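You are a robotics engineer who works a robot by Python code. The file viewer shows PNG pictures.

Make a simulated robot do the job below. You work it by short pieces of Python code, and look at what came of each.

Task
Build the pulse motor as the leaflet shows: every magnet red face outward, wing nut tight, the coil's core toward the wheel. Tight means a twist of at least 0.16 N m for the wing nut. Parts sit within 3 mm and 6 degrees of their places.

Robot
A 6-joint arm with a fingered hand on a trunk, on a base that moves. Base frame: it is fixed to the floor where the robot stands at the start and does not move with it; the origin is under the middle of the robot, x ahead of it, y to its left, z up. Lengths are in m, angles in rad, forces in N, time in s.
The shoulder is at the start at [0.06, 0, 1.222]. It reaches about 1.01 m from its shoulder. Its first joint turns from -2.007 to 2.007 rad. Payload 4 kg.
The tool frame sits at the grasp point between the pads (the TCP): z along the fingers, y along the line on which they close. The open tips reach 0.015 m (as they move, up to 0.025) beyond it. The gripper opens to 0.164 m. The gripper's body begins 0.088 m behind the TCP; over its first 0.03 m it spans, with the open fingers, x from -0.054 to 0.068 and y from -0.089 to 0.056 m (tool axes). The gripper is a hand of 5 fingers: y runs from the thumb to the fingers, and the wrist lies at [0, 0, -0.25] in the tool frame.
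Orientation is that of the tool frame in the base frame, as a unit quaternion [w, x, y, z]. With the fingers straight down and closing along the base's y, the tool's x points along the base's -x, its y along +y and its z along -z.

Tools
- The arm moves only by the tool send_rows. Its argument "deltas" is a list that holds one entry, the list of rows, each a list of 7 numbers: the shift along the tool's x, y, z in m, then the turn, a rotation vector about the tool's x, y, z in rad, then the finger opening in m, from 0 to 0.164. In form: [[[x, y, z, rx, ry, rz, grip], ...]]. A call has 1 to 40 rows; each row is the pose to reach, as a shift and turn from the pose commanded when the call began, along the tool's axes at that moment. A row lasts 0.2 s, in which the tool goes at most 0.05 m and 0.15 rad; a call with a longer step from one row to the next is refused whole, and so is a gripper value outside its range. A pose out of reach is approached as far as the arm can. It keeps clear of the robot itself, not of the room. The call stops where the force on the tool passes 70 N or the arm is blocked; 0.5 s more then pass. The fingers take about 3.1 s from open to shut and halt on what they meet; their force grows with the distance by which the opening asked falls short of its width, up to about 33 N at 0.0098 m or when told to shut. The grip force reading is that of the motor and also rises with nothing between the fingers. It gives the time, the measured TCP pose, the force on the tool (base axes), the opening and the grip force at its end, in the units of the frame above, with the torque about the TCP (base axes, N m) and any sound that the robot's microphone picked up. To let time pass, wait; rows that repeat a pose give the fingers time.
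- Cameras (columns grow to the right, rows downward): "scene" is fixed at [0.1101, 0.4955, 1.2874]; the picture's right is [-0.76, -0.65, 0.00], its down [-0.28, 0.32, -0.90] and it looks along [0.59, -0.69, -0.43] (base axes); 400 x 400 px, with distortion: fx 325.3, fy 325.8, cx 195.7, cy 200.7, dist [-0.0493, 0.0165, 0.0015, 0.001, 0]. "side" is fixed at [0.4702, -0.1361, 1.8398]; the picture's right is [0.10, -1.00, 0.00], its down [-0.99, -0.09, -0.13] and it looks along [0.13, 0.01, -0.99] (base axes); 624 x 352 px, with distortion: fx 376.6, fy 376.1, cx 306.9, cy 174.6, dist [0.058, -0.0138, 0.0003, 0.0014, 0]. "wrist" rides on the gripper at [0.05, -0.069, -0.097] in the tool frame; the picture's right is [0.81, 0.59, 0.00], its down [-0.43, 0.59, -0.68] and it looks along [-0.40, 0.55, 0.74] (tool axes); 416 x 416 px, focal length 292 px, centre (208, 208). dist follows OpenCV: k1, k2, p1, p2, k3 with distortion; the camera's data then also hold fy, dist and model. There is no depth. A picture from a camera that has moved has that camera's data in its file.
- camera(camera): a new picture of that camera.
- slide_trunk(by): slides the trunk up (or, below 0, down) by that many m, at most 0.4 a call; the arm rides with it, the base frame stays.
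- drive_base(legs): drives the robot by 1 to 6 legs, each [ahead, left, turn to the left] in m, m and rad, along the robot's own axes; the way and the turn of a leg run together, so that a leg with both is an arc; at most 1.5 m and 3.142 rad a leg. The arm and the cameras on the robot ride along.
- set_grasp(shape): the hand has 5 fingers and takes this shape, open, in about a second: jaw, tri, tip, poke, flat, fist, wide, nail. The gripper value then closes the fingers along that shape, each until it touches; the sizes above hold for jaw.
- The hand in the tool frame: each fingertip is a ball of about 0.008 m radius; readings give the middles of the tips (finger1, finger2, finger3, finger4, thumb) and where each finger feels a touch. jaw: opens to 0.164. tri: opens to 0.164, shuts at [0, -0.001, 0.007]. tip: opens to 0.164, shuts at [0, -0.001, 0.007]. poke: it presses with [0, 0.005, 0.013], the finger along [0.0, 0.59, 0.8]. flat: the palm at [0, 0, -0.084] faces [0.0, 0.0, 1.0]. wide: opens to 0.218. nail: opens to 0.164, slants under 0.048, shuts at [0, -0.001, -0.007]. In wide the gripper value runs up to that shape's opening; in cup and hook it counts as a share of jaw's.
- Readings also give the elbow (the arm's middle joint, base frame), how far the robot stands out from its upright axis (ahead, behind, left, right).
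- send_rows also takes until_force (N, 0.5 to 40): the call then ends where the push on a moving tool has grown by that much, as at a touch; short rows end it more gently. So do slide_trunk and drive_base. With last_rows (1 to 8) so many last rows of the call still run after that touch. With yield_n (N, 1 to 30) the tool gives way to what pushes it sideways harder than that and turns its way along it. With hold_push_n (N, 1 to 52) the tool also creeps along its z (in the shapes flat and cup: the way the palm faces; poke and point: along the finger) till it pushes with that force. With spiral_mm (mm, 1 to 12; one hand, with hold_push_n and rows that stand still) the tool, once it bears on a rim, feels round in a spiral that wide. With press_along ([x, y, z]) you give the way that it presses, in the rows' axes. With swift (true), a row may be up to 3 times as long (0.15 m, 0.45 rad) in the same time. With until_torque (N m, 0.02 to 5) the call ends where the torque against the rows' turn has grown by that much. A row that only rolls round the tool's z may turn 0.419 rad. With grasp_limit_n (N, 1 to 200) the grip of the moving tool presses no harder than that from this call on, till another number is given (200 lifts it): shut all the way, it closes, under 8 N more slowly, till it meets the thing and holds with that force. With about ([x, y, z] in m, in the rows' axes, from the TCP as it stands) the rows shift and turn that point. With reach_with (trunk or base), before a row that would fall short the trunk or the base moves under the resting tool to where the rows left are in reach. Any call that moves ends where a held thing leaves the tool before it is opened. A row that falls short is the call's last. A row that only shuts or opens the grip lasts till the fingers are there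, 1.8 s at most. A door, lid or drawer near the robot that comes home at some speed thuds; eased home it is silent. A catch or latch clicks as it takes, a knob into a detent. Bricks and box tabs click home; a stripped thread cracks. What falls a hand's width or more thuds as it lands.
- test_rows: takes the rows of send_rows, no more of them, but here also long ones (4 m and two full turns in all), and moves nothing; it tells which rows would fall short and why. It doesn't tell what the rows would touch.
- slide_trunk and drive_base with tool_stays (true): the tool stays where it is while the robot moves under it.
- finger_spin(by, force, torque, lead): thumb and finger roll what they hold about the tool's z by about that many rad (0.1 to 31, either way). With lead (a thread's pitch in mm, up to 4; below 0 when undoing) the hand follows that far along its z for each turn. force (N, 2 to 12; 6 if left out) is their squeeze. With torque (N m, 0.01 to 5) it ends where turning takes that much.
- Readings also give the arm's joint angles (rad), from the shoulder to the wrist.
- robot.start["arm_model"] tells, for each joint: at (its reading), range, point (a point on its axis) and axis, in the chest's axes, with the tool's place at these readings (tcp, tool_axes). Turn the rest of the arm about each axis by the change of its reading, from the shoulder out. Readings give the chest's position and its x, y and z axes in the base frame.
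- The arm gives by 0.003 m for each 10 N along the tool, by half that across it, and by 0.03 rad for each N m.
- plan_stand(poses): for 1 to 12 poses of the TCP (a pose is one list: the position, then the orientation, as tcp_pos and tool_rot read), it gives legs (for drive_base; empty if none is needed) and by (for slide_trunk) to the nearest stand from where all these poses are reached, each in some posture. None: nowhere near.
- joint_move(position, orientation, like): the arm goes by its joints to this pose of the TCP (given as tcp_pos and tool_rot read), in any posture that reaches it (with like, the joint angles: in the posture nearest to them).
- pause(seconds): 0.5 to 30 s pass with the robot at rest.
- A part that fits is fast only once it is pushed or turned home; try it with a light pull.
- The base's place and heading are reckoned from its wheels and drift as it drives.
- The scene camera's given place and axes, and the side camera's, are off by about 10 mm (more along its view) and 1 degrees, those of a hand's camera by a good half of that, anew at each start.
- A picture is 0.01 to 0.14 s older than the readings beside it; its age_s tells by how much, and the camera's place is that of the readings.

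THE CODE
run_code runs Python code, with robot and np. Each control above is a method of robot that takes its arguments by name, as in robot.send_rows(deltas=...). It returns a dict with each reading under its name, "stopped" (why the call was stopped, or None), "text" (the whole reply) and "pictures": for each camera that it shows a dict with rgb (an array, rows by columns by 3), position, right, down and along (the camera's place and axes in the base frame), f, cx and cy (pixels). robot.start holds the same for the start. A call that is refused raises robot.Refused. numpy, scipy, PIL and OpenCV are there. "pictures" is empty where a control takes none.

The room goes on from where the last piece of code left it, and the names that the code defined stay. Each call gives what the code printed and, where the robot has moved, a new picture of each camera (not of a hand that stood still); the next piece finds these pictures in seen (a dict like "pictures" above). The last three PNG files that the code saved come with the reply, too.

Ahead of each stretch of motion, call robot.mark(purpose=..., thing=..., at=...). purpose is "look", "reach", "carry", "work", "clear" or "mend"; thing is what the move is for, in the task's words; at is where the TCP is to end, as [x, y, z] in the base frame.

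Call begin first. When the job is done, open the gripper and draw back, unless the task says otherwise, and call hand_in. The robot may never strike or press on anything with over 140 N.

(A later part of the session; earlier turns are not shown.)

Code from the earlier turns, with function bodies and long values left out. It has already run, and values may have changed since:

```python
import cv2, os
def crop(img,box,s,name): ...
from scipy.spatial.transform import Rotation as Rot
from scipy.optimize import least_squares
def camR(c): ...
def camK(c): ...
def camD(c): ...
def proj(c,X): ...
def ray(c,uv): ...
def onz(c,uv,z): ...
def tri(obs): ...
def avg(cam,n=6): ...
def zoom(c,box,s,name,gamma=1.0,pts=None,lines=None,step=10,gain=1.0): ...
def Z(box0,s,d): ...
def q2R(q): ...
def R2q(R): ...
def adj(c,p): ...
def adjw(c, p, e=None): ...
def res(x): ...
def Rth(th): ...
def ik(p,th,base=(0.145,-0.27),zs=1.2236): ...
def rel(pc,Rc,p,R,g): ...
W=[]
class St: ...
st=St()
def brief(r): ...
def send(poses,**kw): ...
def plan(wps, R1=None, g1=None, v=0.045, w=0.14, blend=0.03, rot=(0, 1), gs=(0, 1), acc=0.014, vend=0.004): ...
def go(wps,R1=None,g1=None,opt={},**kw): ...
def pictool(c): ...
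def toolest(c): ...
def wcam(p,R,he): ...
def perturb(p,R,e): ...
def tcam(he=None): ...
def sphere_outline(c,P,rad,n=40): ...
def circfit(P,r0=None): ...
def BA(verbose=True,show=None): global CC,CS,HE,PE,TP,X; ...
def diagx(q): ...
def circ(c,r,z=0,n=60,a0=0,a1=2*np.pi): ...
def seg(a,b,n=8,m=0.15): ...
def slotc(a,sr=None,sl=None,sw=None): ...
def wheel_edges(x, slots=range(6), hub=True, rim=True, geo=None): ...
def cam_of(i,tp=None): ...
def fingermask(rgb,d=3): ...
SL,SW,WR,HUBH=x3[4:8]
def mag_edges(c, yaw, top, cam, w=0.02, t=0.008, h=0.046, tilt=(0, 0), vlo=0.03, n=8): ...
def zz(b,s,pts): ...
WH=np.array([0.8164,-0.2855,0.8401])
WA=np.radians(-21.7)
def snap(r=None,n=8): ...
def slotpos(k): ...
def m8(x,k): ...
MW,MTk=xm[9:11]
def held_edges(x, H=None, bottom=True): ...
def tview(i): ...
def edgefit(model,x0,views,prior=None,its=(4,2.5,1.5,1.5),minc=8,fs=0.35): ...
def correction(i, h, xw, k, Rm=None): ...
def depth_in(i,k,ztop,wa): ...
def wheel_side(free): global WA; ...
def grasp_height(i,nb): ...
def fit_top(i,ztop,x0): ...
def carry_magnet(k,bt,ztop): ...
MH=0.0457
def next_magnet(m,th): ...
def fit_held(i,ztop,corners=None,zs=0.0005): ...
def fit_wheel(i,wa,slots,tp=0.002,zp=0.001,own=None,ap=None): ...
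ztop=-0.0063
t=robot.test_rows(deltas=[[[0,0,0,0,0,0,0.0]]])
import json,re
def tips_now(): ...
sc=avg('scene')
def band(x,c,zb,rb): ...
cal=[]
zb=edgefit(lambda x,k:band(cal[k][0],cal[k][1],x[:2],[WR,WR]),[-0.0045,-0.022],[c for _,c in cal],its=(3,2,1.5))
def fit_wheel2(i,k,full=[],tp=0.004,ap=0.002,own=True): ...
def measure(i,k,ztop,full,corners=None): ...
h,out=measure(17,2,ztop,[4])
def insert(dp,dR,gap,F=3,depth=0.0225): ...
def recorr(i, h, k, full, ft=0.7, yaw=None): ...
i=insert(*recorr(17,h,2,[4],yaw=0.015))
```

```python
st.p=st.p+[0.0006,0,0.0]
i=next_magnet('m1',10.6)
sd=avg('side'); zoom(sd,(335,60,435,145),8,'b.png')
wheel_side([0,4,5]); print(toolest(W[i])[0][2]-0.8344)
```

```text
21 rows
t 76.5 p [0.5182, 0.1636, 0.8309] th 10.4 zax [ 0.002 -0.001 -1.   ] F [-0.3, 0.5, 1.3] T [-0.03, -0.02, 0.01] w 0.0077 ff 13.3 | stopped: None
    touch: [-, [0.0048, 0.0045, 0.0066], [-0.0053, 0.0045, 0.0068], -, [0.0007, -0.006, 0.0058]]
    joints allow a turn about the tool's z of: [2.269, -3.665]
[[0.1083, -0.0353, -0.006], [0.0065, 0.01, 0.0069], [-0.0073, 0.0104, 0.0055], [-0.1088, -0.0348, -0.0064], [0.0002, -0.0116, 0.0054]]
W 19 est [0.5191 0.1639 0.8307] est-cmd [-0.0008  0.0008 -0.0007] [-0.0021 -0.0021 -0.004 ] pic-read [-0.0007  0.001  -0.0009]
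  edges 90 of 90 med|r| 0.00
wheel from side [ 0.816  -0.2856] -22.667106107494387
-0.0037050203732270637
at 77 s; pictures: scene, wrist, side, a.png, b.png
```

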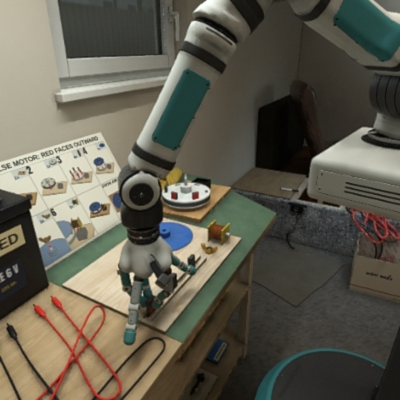

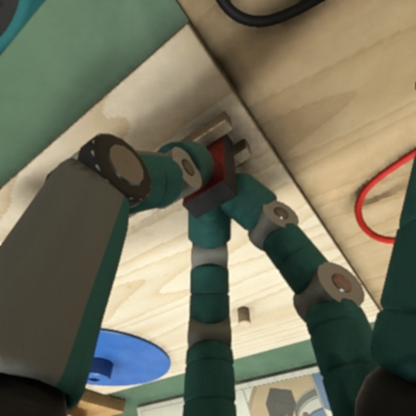

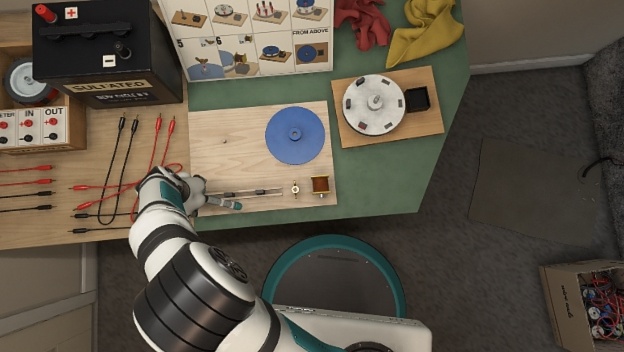

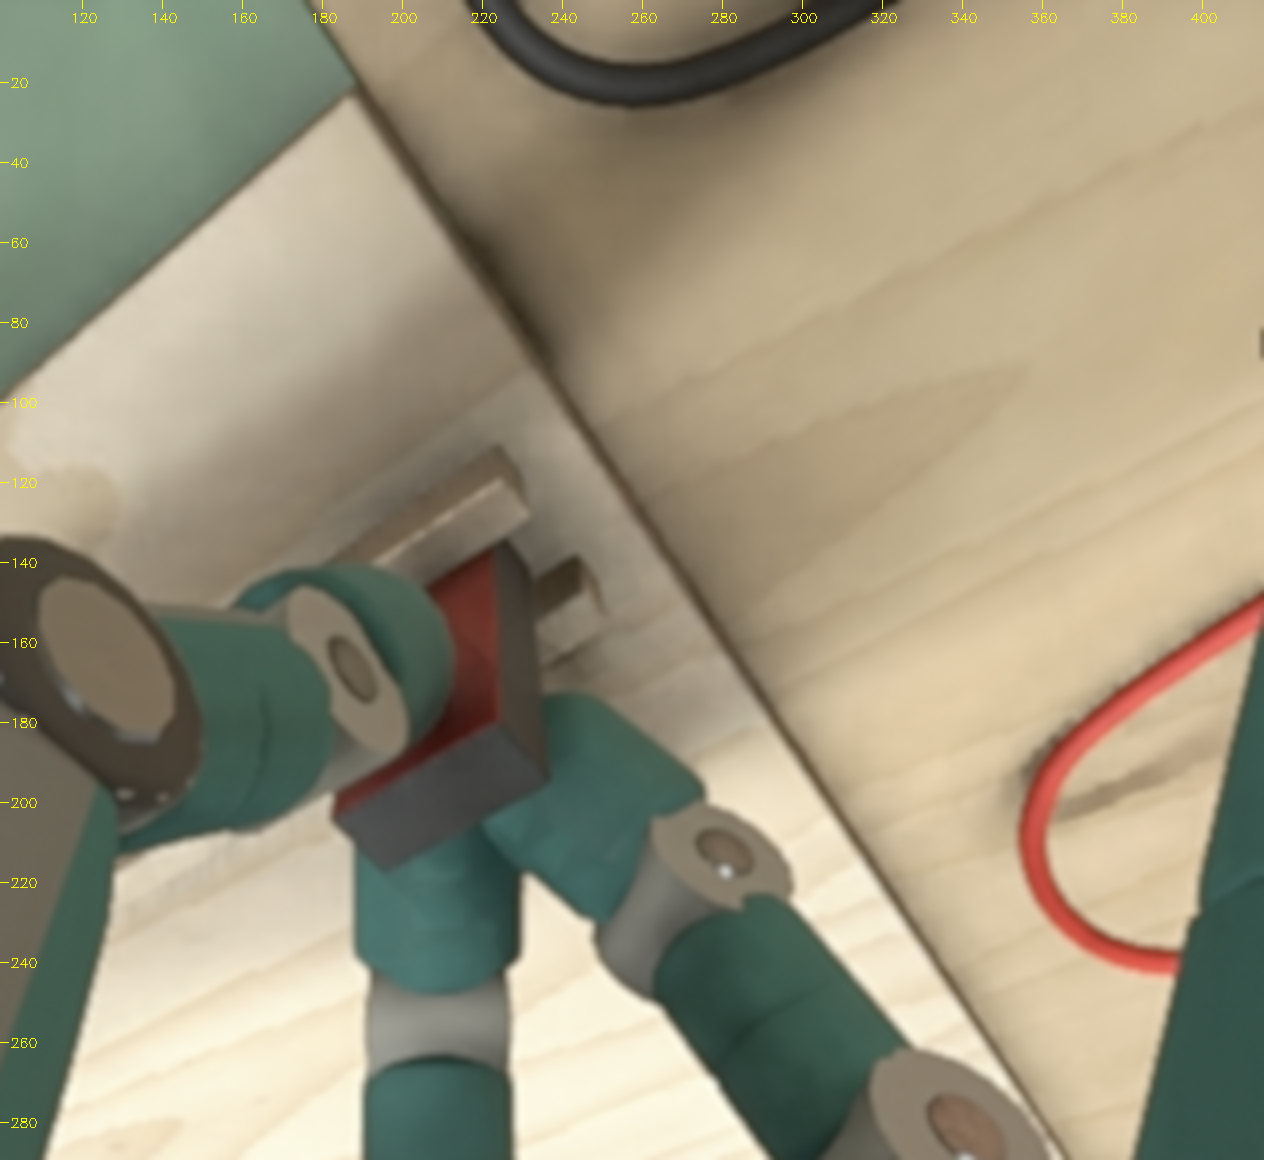

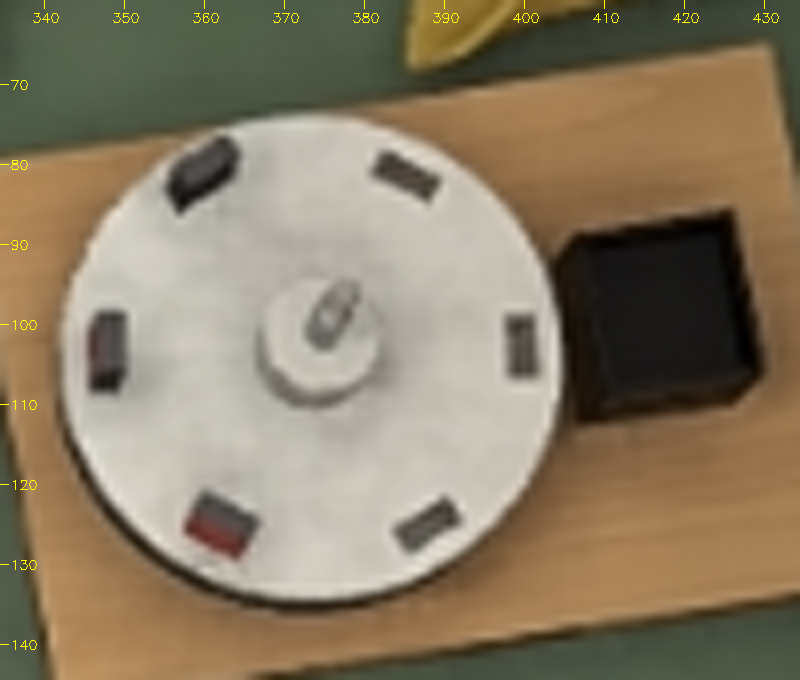

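```python
ztop=-0.0057
i=carry_magnet(4,(0.0017,0.0),ztop)
h,out=measure(i,4,ztop,[5,0])
```

```text
t 80.7 p [0.759, -0.3301, 0.885] th 37.0 zax [-0.002  0.001 -1.   ] F [-0.8, 1.1, -0.7] T [0.03, -0.01, 0.03] w 0.0087 ff 13.9 | stopped: None
    touch: [-, [0.0062, 0.0049, 0.0057], [-0.0056, 0.0049, 0.006], -, [-0.0004, -0.0057, 0.0063]]
    joints allow a turn about the tool's z of: [3.665, -2.269]
[[0.0894, -0.0295, 0.0043], [0.0068, 0.0092, 0.0061], [-0.0073, 0.0088, 0.0067], [-0.0986, -0.0313, 0.0017], [-0.0005, -0.0104, 0.0061]]
W 20 est [ 0.7592 -0.3301  0.8851] est-cmd [-0.0018 -0.0002 -0.001 ] [ 0.0017  0.0022 -0.0048] pic-read [-0.0023  0.0003 -0.0002]
  edges 53 of 71 med|r| 0.23
  held [ 0.0012 -0.0016 -0.0057 -0.0625 -0.0143  0.0047] pinch y -0.0007925254463936941 by tips -0.0008999999999999992
  edges 180 of 246 med|r| 0.19
  wheel [ 0.8159 -0.2859  0.8397  0.001   0.0012 -0.3973] -22.76495621725623
bottom - slot (tool axes, mm) [-0.12  0.36 -5.56] turn needed (tool axes) [ 0.0618  0.0115 -0.0077]
  dp [ 0.0019  0.001  -0.    ] gap 0.005564361456134481
at 81 s; pictures: scene, wrist, side, a.png, b.png
```

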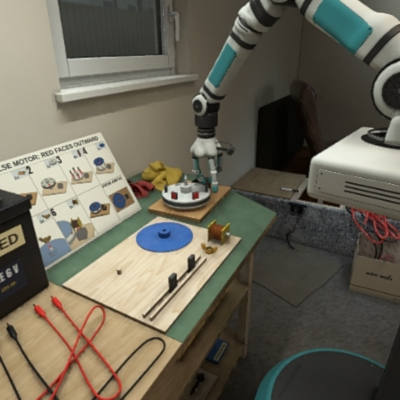

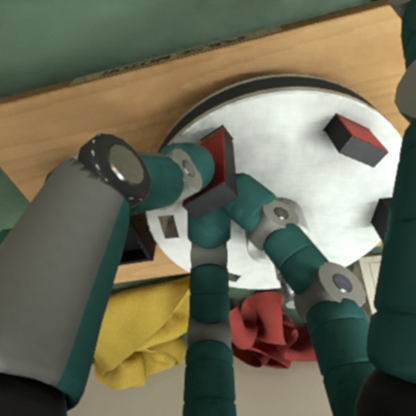

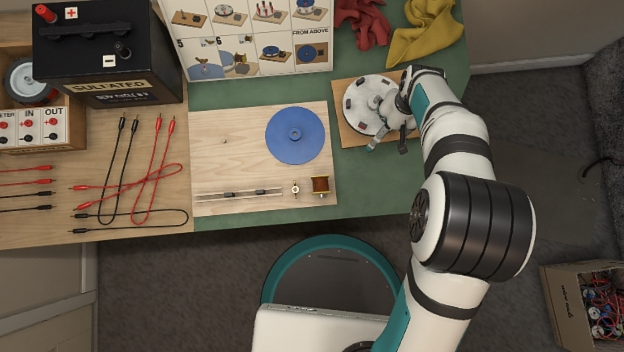

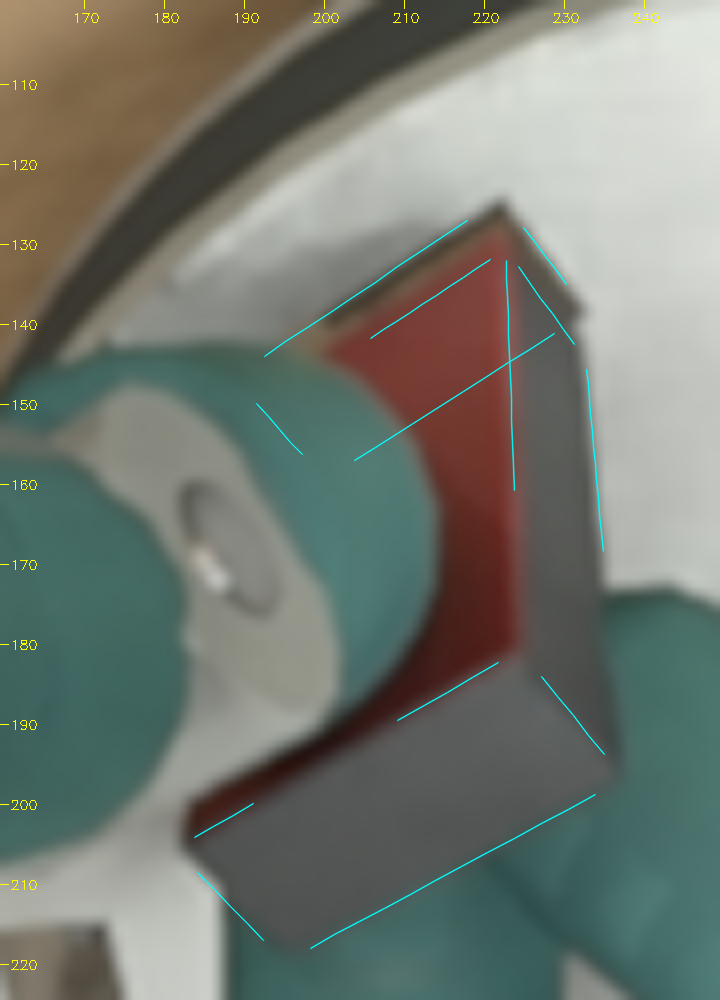

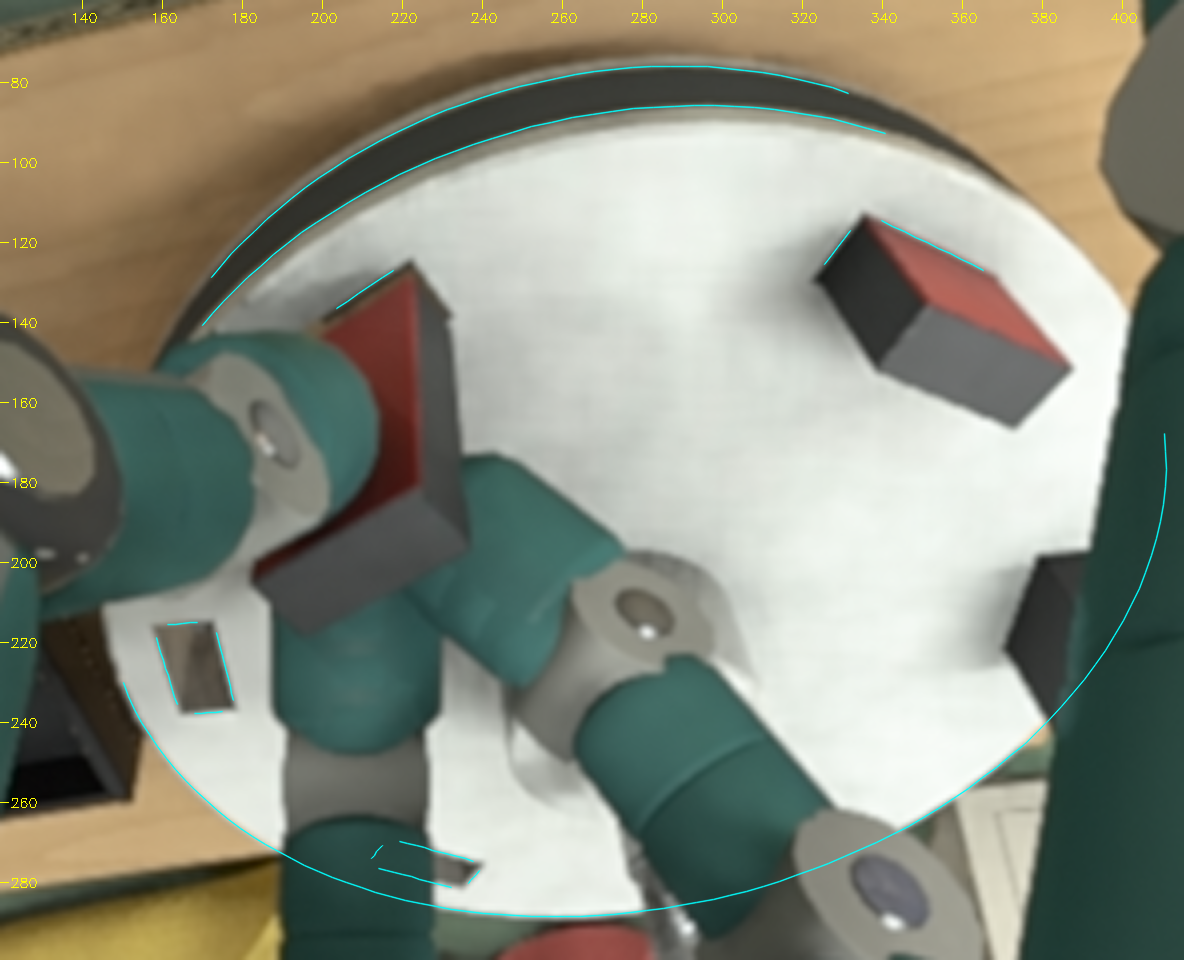

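```python
h,out=measure(i,4,ztop,[5,0],corners=Z((160,100),8,dict(ab=(506,226),at=(521,650),bt=(623,773),ct=(293,957))))
```

```text
edges 64 of 71 med|r| 0.23
  held [ 0.0012 -0.0011 -0.0055  0.0201  0.0272  0.0043] pinch y -0.0013018369037970188 by tips -0.0008999999999999992
  edges 180 of 246 med|r| 0.19
  wheel [ 0.8159 -0.2859  0.8397  0.001   0.0012 -0.3973] -22.76495621725623
bottom - slot (tool axes, mm) [ 1.7  -2.91 -5.32] turn needed (tool axes) [-0.0209 -0.0298 -0.0074]
  dp [0.002  0.0009 0.0001] gap 0.005322624948887689
at 81 s; pictures: a.png, b.png
```

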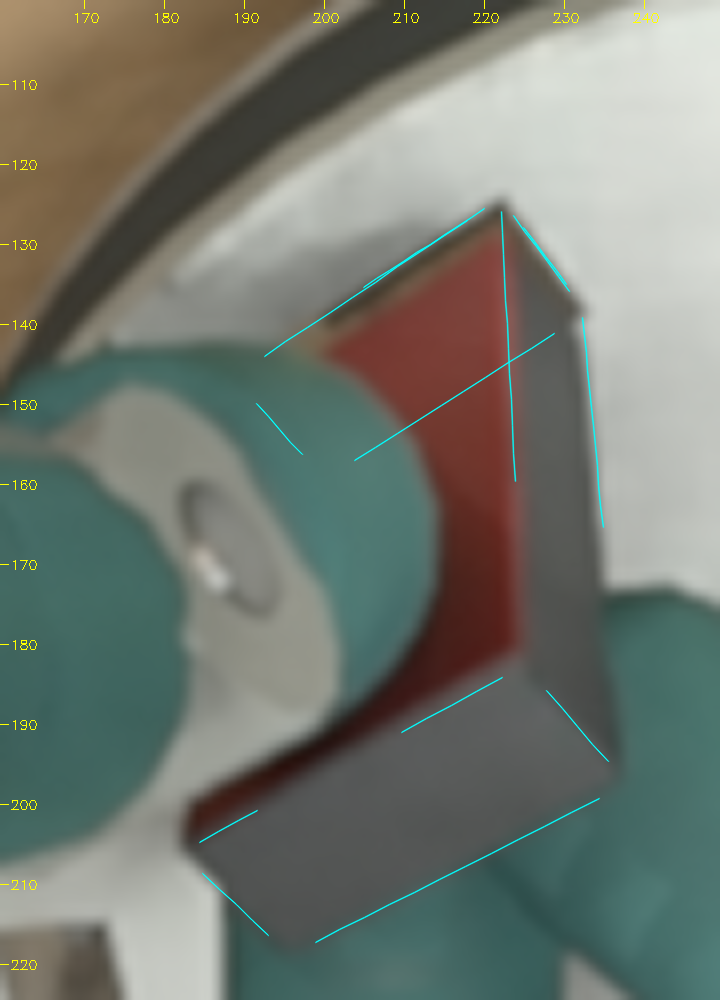

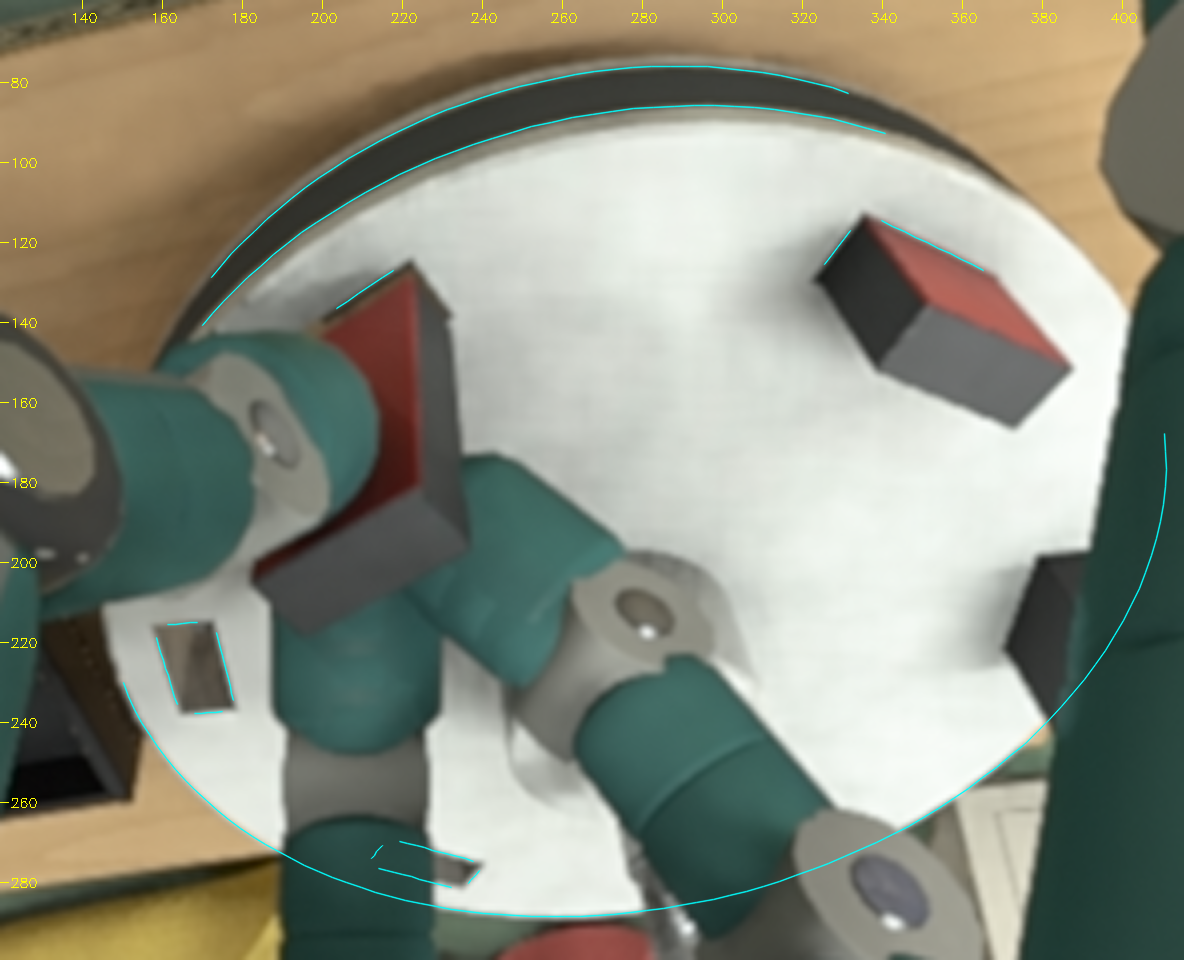

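```python
def fit_held(i,ztop,corners=None,zs=0.0005):
    v=tview(i); a=v['rgb']; red=(a[...,0]>1.55*a[...,1])&(a[...,0]>1.55*a[...,2])&(a[...,0]>20); box=np.zeros_like(red); box[105:215,170:240]=True; red&=box
    n,lab,stt,_=cv2.connectedComponentsWithStats(red.astype(np.uint8)); red=lab==(1+np.argmax(stt[1:,4]))
    ys,xs=np.nonzero(red); j=np.argmin(ys-0.5*xs); ab=np.array([xs[j],ys[j]-0.8])
    xr=xs[ys>160]; yr=ys[ys>160]; j=np.argmax(xr+0.6*yr); at=np.array([xr[j]-0.5,yr[j]+1.5])
    obs={'ab':ab,'at':at} if corners is None else corners
    w,t=MW/2,MTk/2; L=dict(at=[w,-t,0],bt=[w,t,0],ct=[-w,t,0],dt=[-w,-t,0],ab=[w,-t,MH],bb=[w,t,MH])
    f=lambda x:np.r_[(proj(v,np.array([L[k] for k in obs])@Rot.from_rotvec(x[3:]).as_matrix().T+x[:3])-np.array(list(obs.values()))).ravel(),(x[2]-ztop)/0.0001,(x[5]-0.015)/0.02]
    x0=least_squares(f,[-0.001,-0.002,ztop,0,0,0],x_scale='jac').x
    tp=W[i]['tips']; yp=0.5*(tp[4,1]+0.5*(tp[1,1]+tp[2,1]))-0.0002
    pin=lambda x:(x[:3]+Rot.from_rotvec(x[3:]).as_matrix()@[0,0,0.0065-ztop])[1]
    vr=dict(v); vr['rgb']=np.repeat((2*(a[...,0]-a[...,1]))[...,None],3,2)
    model=lambda x,k:held_edges(x)[:7] if k==0 else held_edges(x)[8:]*2
    h=edgefit(model,x0,[v,vr],prior=lambda x:[(x[2]-ztop)/(0.3*zs),(pin(x)-yp)/0.0002,(x[5]-0.01)/0.012],minc=3,its=(2.5,1.5,1.5))
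    print('  held',h,'pinch y',pin(h),'by tips',yp,'foot',h[:3]+Rot.from_rotvec(h[3:]).as_matrix()@[0,0,MH]); return h
fit_held(17,-0.0063); fit_held(10,-0.004)
h,out=measure(i,4,ztop,[5,0])
```

```text
edges 68 of 75 med|r| 0.19
  held [ 0.0019 -0.0016 -0.0062 -0.0451  0.0087  0.0231] pinch y -0.0010245652433410021 by tips -0.000625 foot [0.0023 0.0005 0.0395]
  edges 72 of 75 med|r| 0.16
  held [-0.0006 -0.0031 -0.0041 -0.0356 -0.0066  0.022 ] pinch y -0.0027370354702056098 by tips -0.00305 foot [-0.001  -0.0015  0.0416]
  edges 73 of 75 med|r| 0.14
  held [ 0.0012 -0.0014 -0.0057 -0.0315  0.0003  0.0012] pinch y -0.0010235324086851657 by tips -0.0008999999999999992 foot [0.0012 0.     0.04  ]
  edges 180 of 246 med|r| 0.19
  wheel [ 0.8159 -0.2859  0.8397  0.001   0.0012 -0.3973] -22.76495621725623
bottom - slot (tool axes, mm) [ 0.54 -0.91 -5.42] turn needed (tool axes) [ 0.0308 -0.003  -0.0042]
  dp [ 0.002  0.001 -0.   ] gap 0.005425567561001765
at 81 s; pictures: a.png, b.png
```

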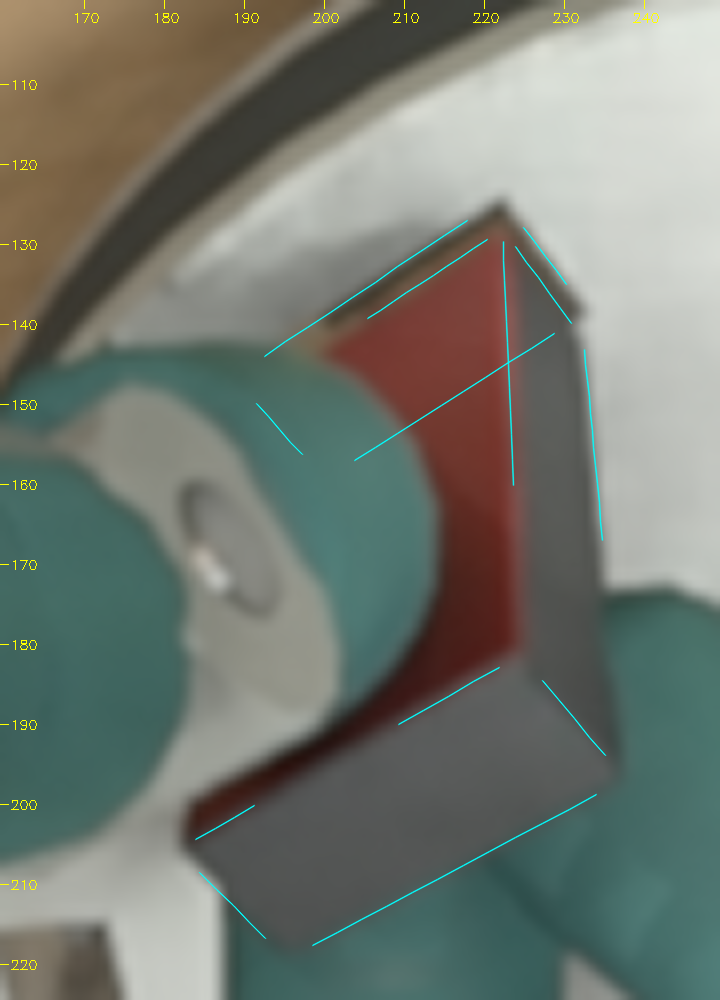

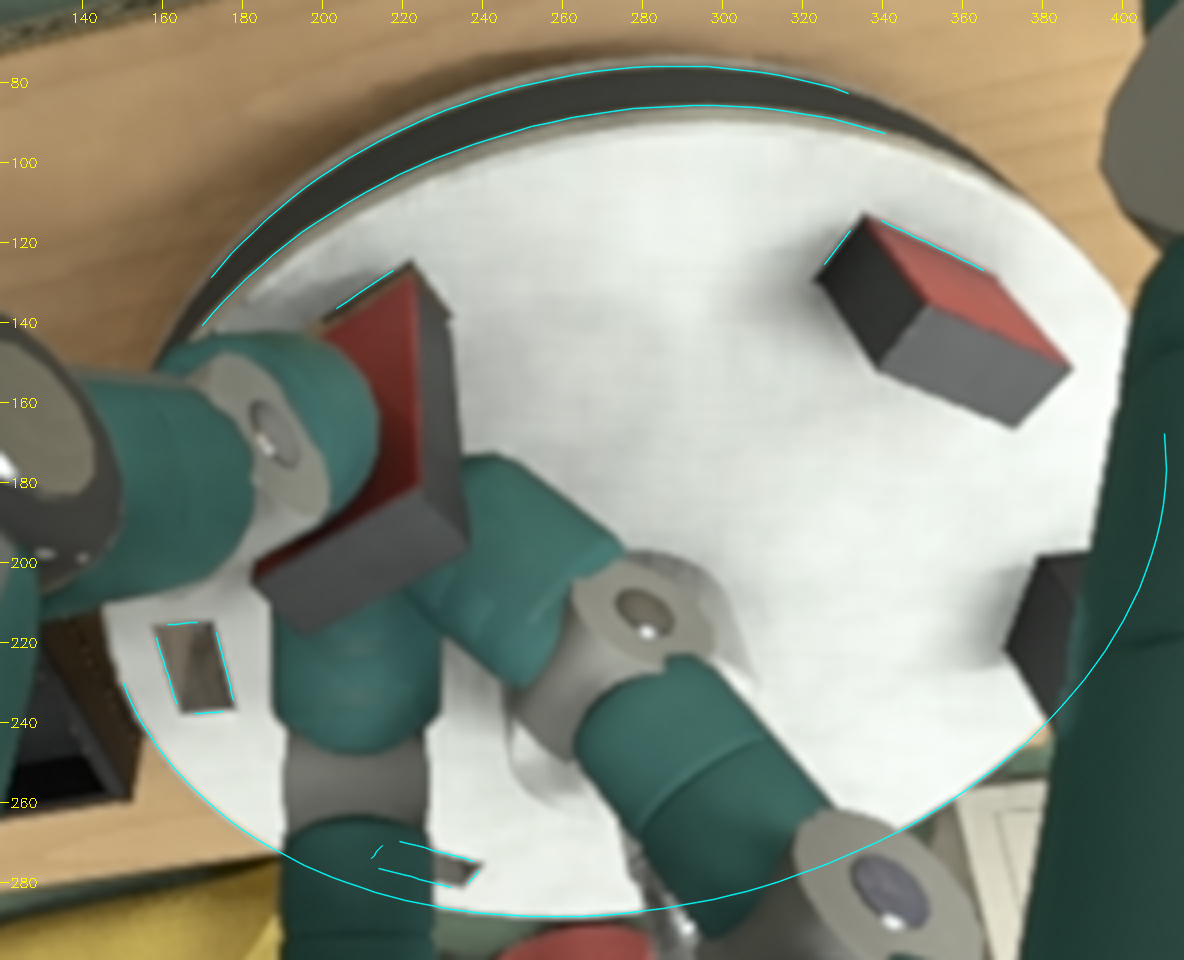

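```python
i=insert(*recorr(i,h,4,[5,0]))
```

```text
edges 180 of 246 med|r| 0.19
bottom - slot (tool axes, mm) [ 0.54 -0.91 -5.42] turn needed (tool axes) [ 0.0213 -0.0029 -0.0043]
t 83.2 p [0.7619, -0.3298, 0.858] th 37.3 zax [-0.016 -0.019 -1.   ] F [-0.1, -0.1, -0.2] T [-0.02, 0.0, 0.0] w 0.0083 ff 13.7 | stopped: None
    touch: [-, [0.0057, 0.0048, 0.0063], [-0.0063, 0.0049, 0.0056], -, [0.0006, -0.0056, 0.0063]]
    joints allow a turn about the tool's z of: [3.665, -2.269]
W 21 est [ 0.7617 -0.3294  0.8581] est-cmd [-0.0009 -0.0002 -0.    ] [-0.0032  0.0004 -0.0037] pic-read [-0.0029  0.0011 -0.0002]
sunk into slot 0.021584386070490957
at 83 s; pictures: scene, wrist, side, a.png
```

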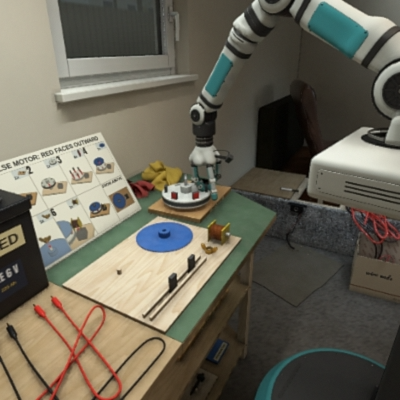

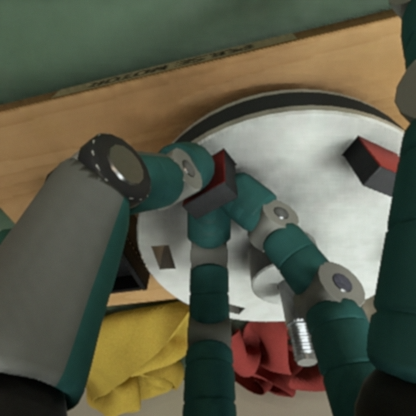

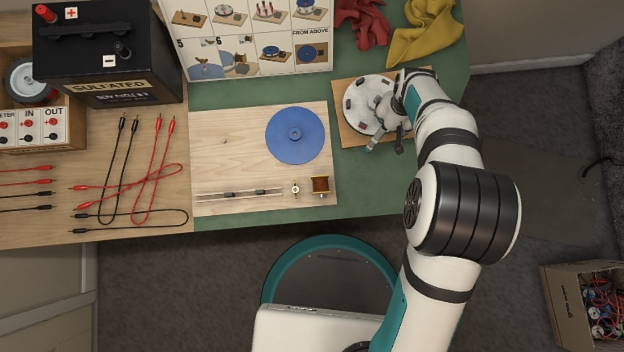

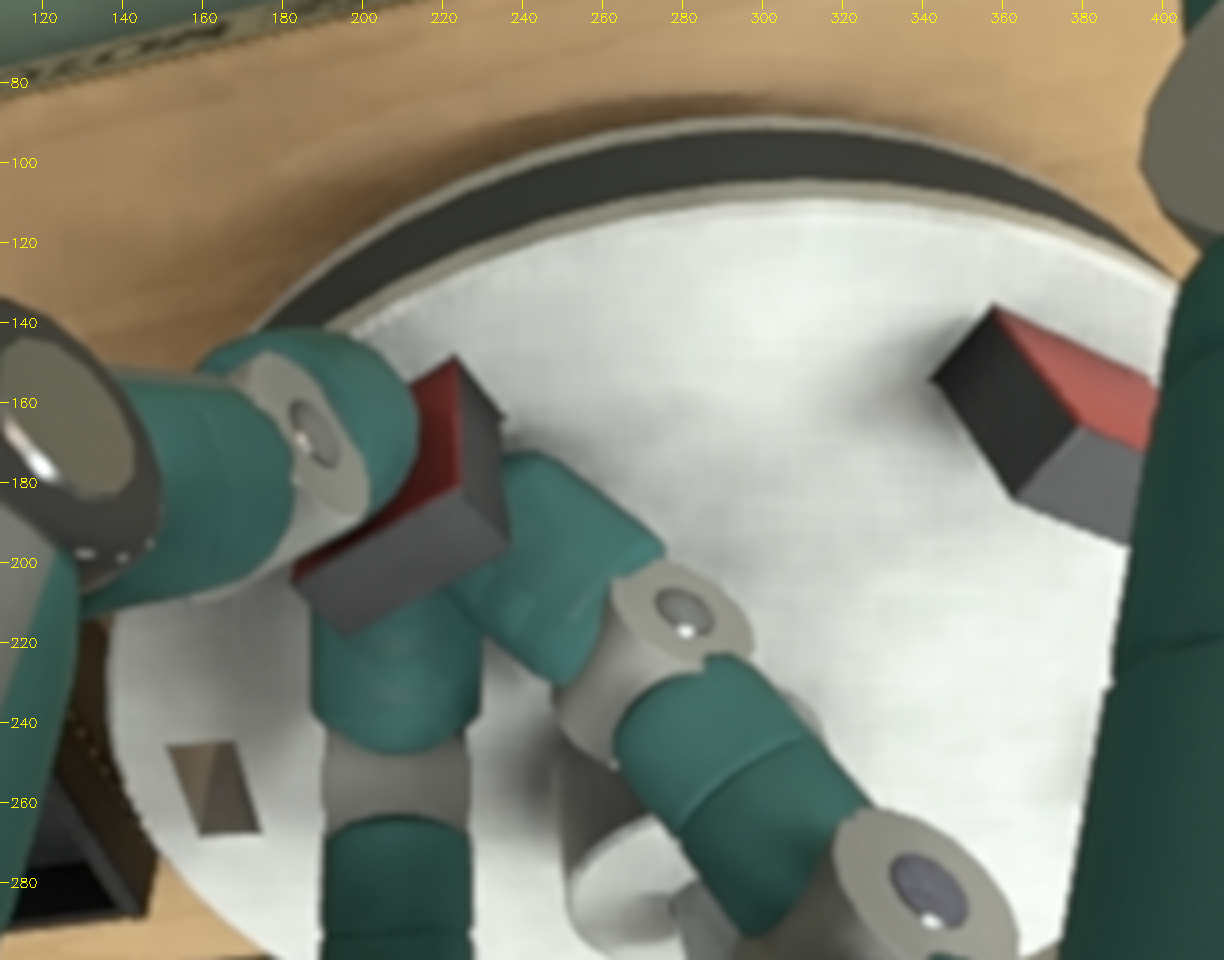

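```python
st.p=st.p+[-0.0006,0,-0.0003]
i=next_magnet('m3',190.6)
sd=avg('side'); zoom(sd,(335,60,435,145),8,'b.png')
wheel_side([0,5]); ztop=grasp_height(i,'m5') if False else toolest(W[i])[0][2]-0.8344; print(ztop)
```

```text
30 rows
t 91.7 p [0.5346, 0.08, 0.8294] th -169.4 zax [-0.003  0.003 -1.   ] F [0.2, -0.4, 0.0] T [0.0, 0.0, 0.0] w 0.0087 ff 13.5 | stopped: None
    touch: [-, [0.0049, 0.0044, 0.0059], [-0.0052, 0.0055, 0.0057], -, [0.0001, -0.0062, 0.0057]]
    joints allow a turn about the tool's z of: [5.411, -0.524]
[[0.1098, -0.0346, -0.0073], [0.007, 0.0094, 0.0065], [-0.0062, 0.0102, 0.006], [-0.1094, -0.0355, -0.0083], [-0.0005, -0.0104, 0.0061]]
W 22 est [0.5348 0.0799 0.829 ] est-cmd [ 0.0012 -0.0002 -0.0023] [ 0.002   0.0015 -0.0018] pic-read [-0.0021  0.0001 -0.0012]
  edges 60 of 60 med|r| 0.05
wheel from side [ 0.8162 -0.2855] -21.98993104087838
-0.0053503982566301955
at 92 s; pictures: scene, wrist, side, a.png, b.png
```

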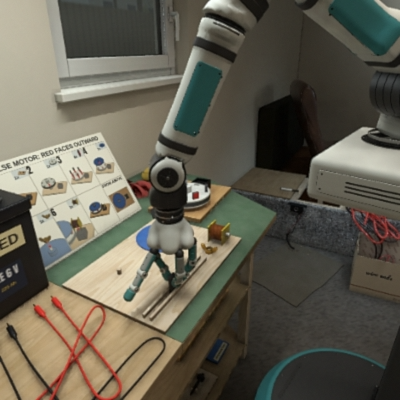

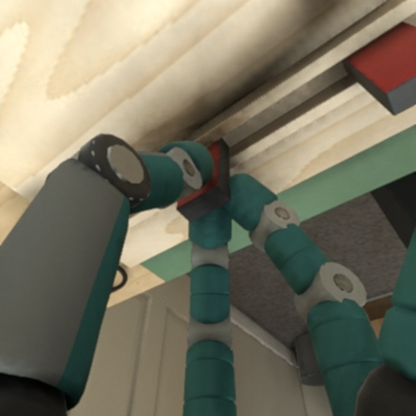

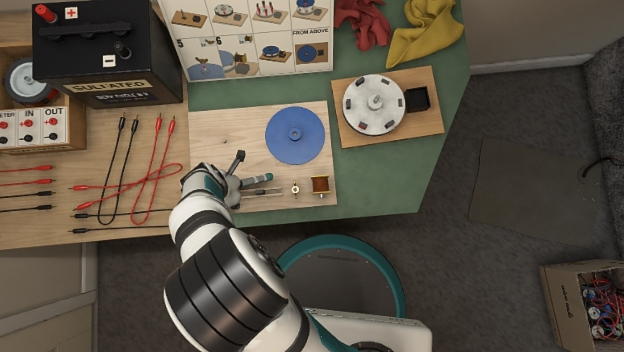

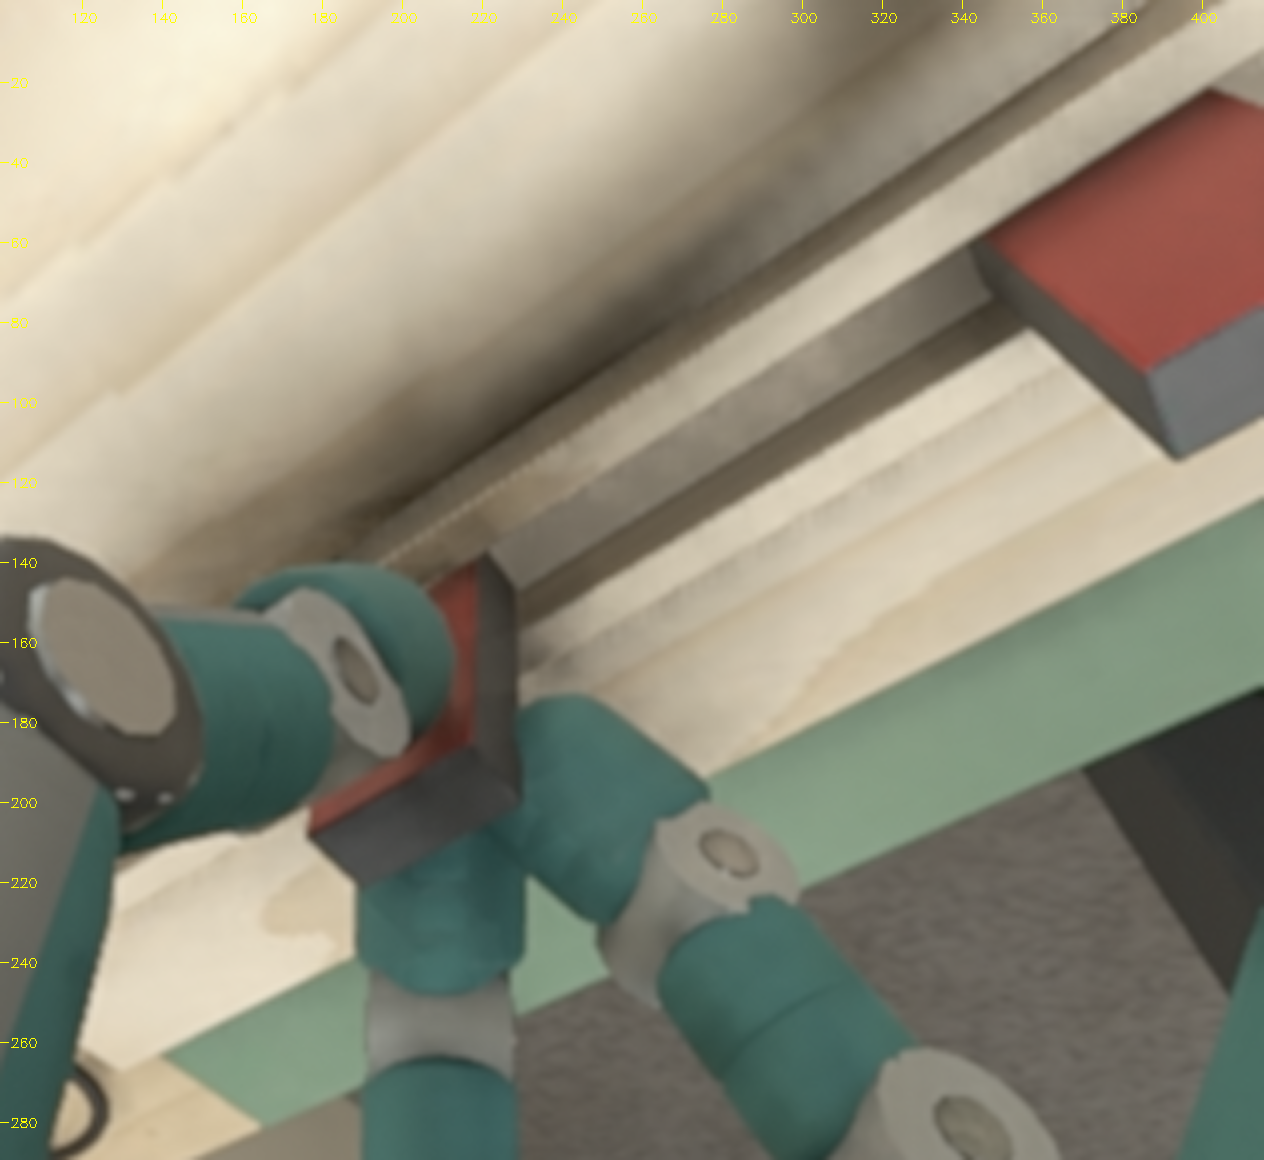

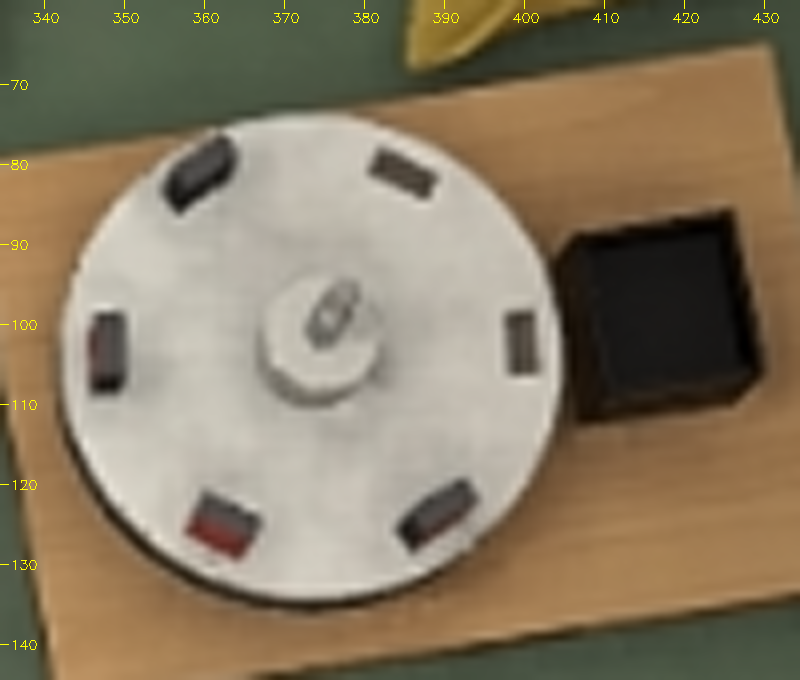

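```python
def carry_magnet(k,bt,ztop,zc=0.958):
    sp,th=slotpos(k); R=Rth(th); hov=sp-R@[bt[0],bt[1],ztop+MH+0.007]
    robot.mark(purpose="carry",thing="magnet",at=list(hov.round(4)))
    r=go([np.r_[st.p[:2],zc],np.r_[hov[:2],zc],hov],R,blend=[0.08,0.03],rot=(0.12,0.88),acc=0.011,vend=0.003); print(r['fingertips'])
    return snap()
ztop=-0.007
i=carry_magnet(5,(-0.001,0.0),ztop)
h,out=measure(i,5,ztop,[0])
```

```text
t 95.9 p [0.8261, -0.3566, 0.8874] th 98.0 zax [ 0.  0. -1.] F [-0.9, 0.3, -0.8] T [-0.01, -0.01, -0.02] w 0.0085 ff 14.1 | stopped: None
    touch: [-, [0.0046, 0.0044, 0.0067], [-0.0056, 0.0052, 0.006], -, [-0.0011, -0.0063, 0.0056]]
    joints allow a turn about the tool's z of: [4.712, -1.047]
[[0.0882, -0.029, 0.0051], [0.0069, 0.0098, 0.0064], [-0.0071, 0.0086, 0.0055], [-0.0952, -0.0308, 0.0031], [-0.0005, -0.0104, 0.0061]]
W 23 est [ 0.8265 -0.3569  0.8865] est-cmd [ 0.0012 -0.001   0.0007] [ 0.0001  0.0017 -0.0004] pic-read [-0.0018 -0.0004 -0.0023]
  edges 69 of 75 med|r| 0.17
  held [-0.0019 -0.002  -0.0068 -0.0418 -0.0113 -0.0022] pinch y -0.0014054965707038076 by tips -0.0007999999999999998 foot [-0.0024 -0.0001  0.0389]
  edges 160 of 216 med|r| 0.11
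  wheel [ 0.8162 -0.2851  0.8406 -0.0008  0.0003 -0.3829] -21.939962513411377
bottom - slot (tool axes, mm) [-2.44 -1.58 -6.97] turn needed (tool axes) [0.0422 0.0096 0.0009]
  dp [-0.0025  0.0029 -0.    ] gap 0.0069689285515486254
at 96 s; pictures: scene, wrist, side, a.png, b.png
```

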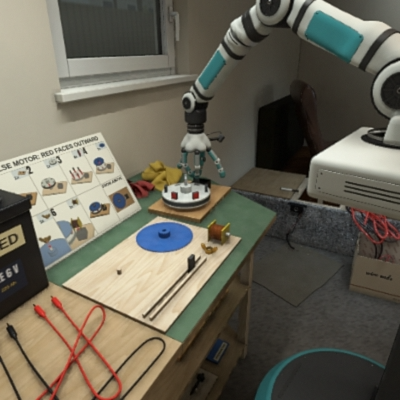

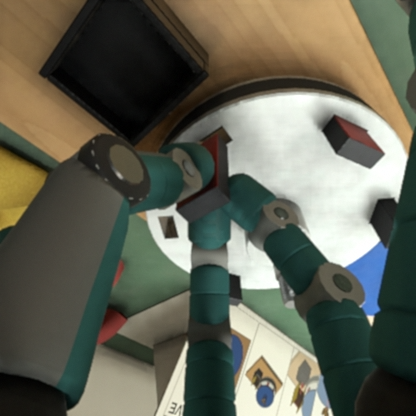

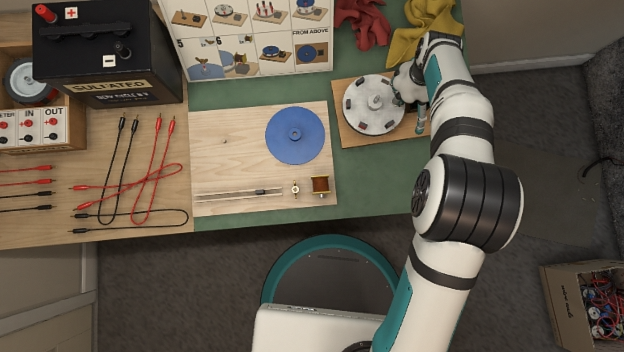

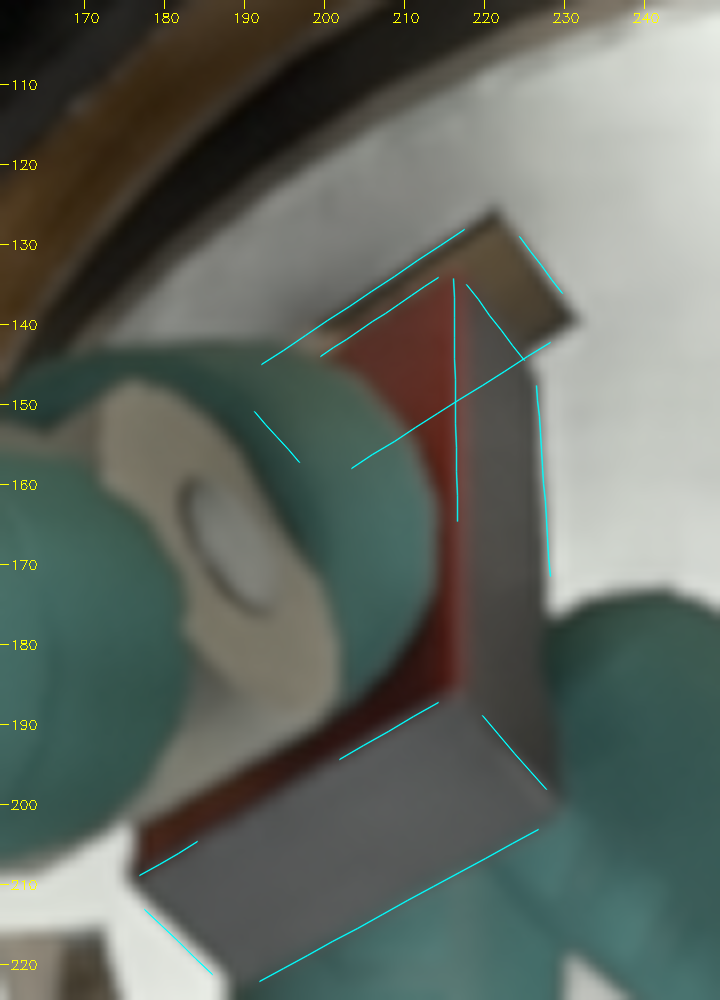

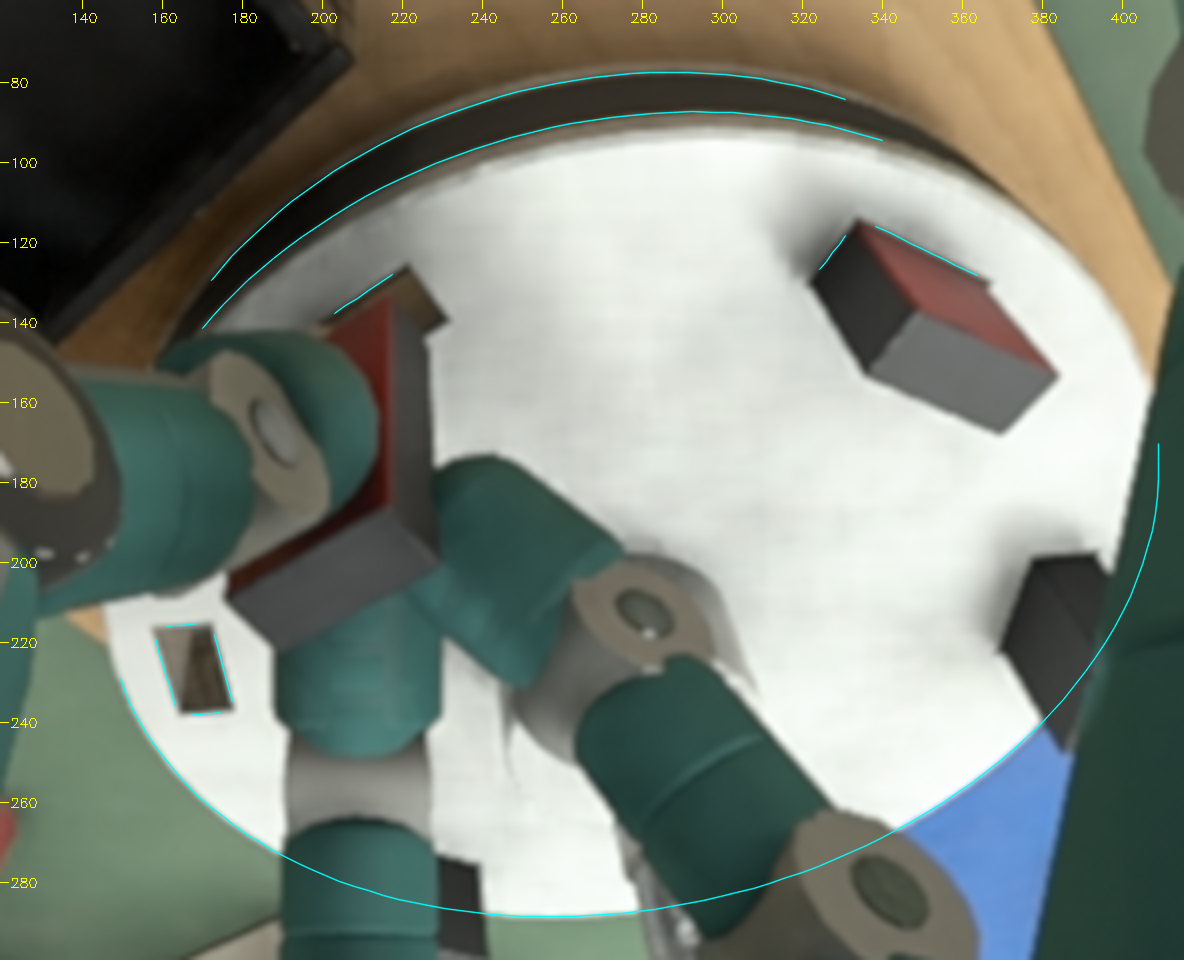

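```python
i=insert(*recorr(i,h,5,[0],ft=0.6))
```

```text
edges 160 of 216 med|r| 0.11
bottom - slot (tool axes, mm) [-2.44 -1.58 -6.97] turn needed (tool axes) [0.0254 0.0051 0.0009]
t 98.9 p [0.8223, -0.3546, 0.8584] th 98.0 zax [-0.002 -0.03  -1.   ] F [-0.7, -0.1, 1.5] T [-0.03, 0.01, 0.01] w 0.008 ff 14.0 | stopped: stopped in row 11: the force on the tool changed by as much as was asked; the commanded pose now lies on the row's line, as far along as the tool got
    touch: [-, [0.0061, 0.0037, 0.0058], [-0.0062, 0.0043, 0.0057], -, [0.0, -0.0068, 0.0059]]
    joints allow a turn about the tool's z of: [4.712, -1.222]
    stopped in row 11: the force on the tool changed by as much as was asked; the commanded pose now lies on the row's line, as far along as the tool got
W 24 est [ 0.8232 -0.3546  0.8578] est-cmd [ 0.0009 -0.     -0.0006] [-0.0038  0.0003  0.0012] pic-read [-0.0008  0.0003 -0.0016]
sunk into slot 0.021698111524893093
at 99 s; pictures: scene, wrist, side, a.png
```

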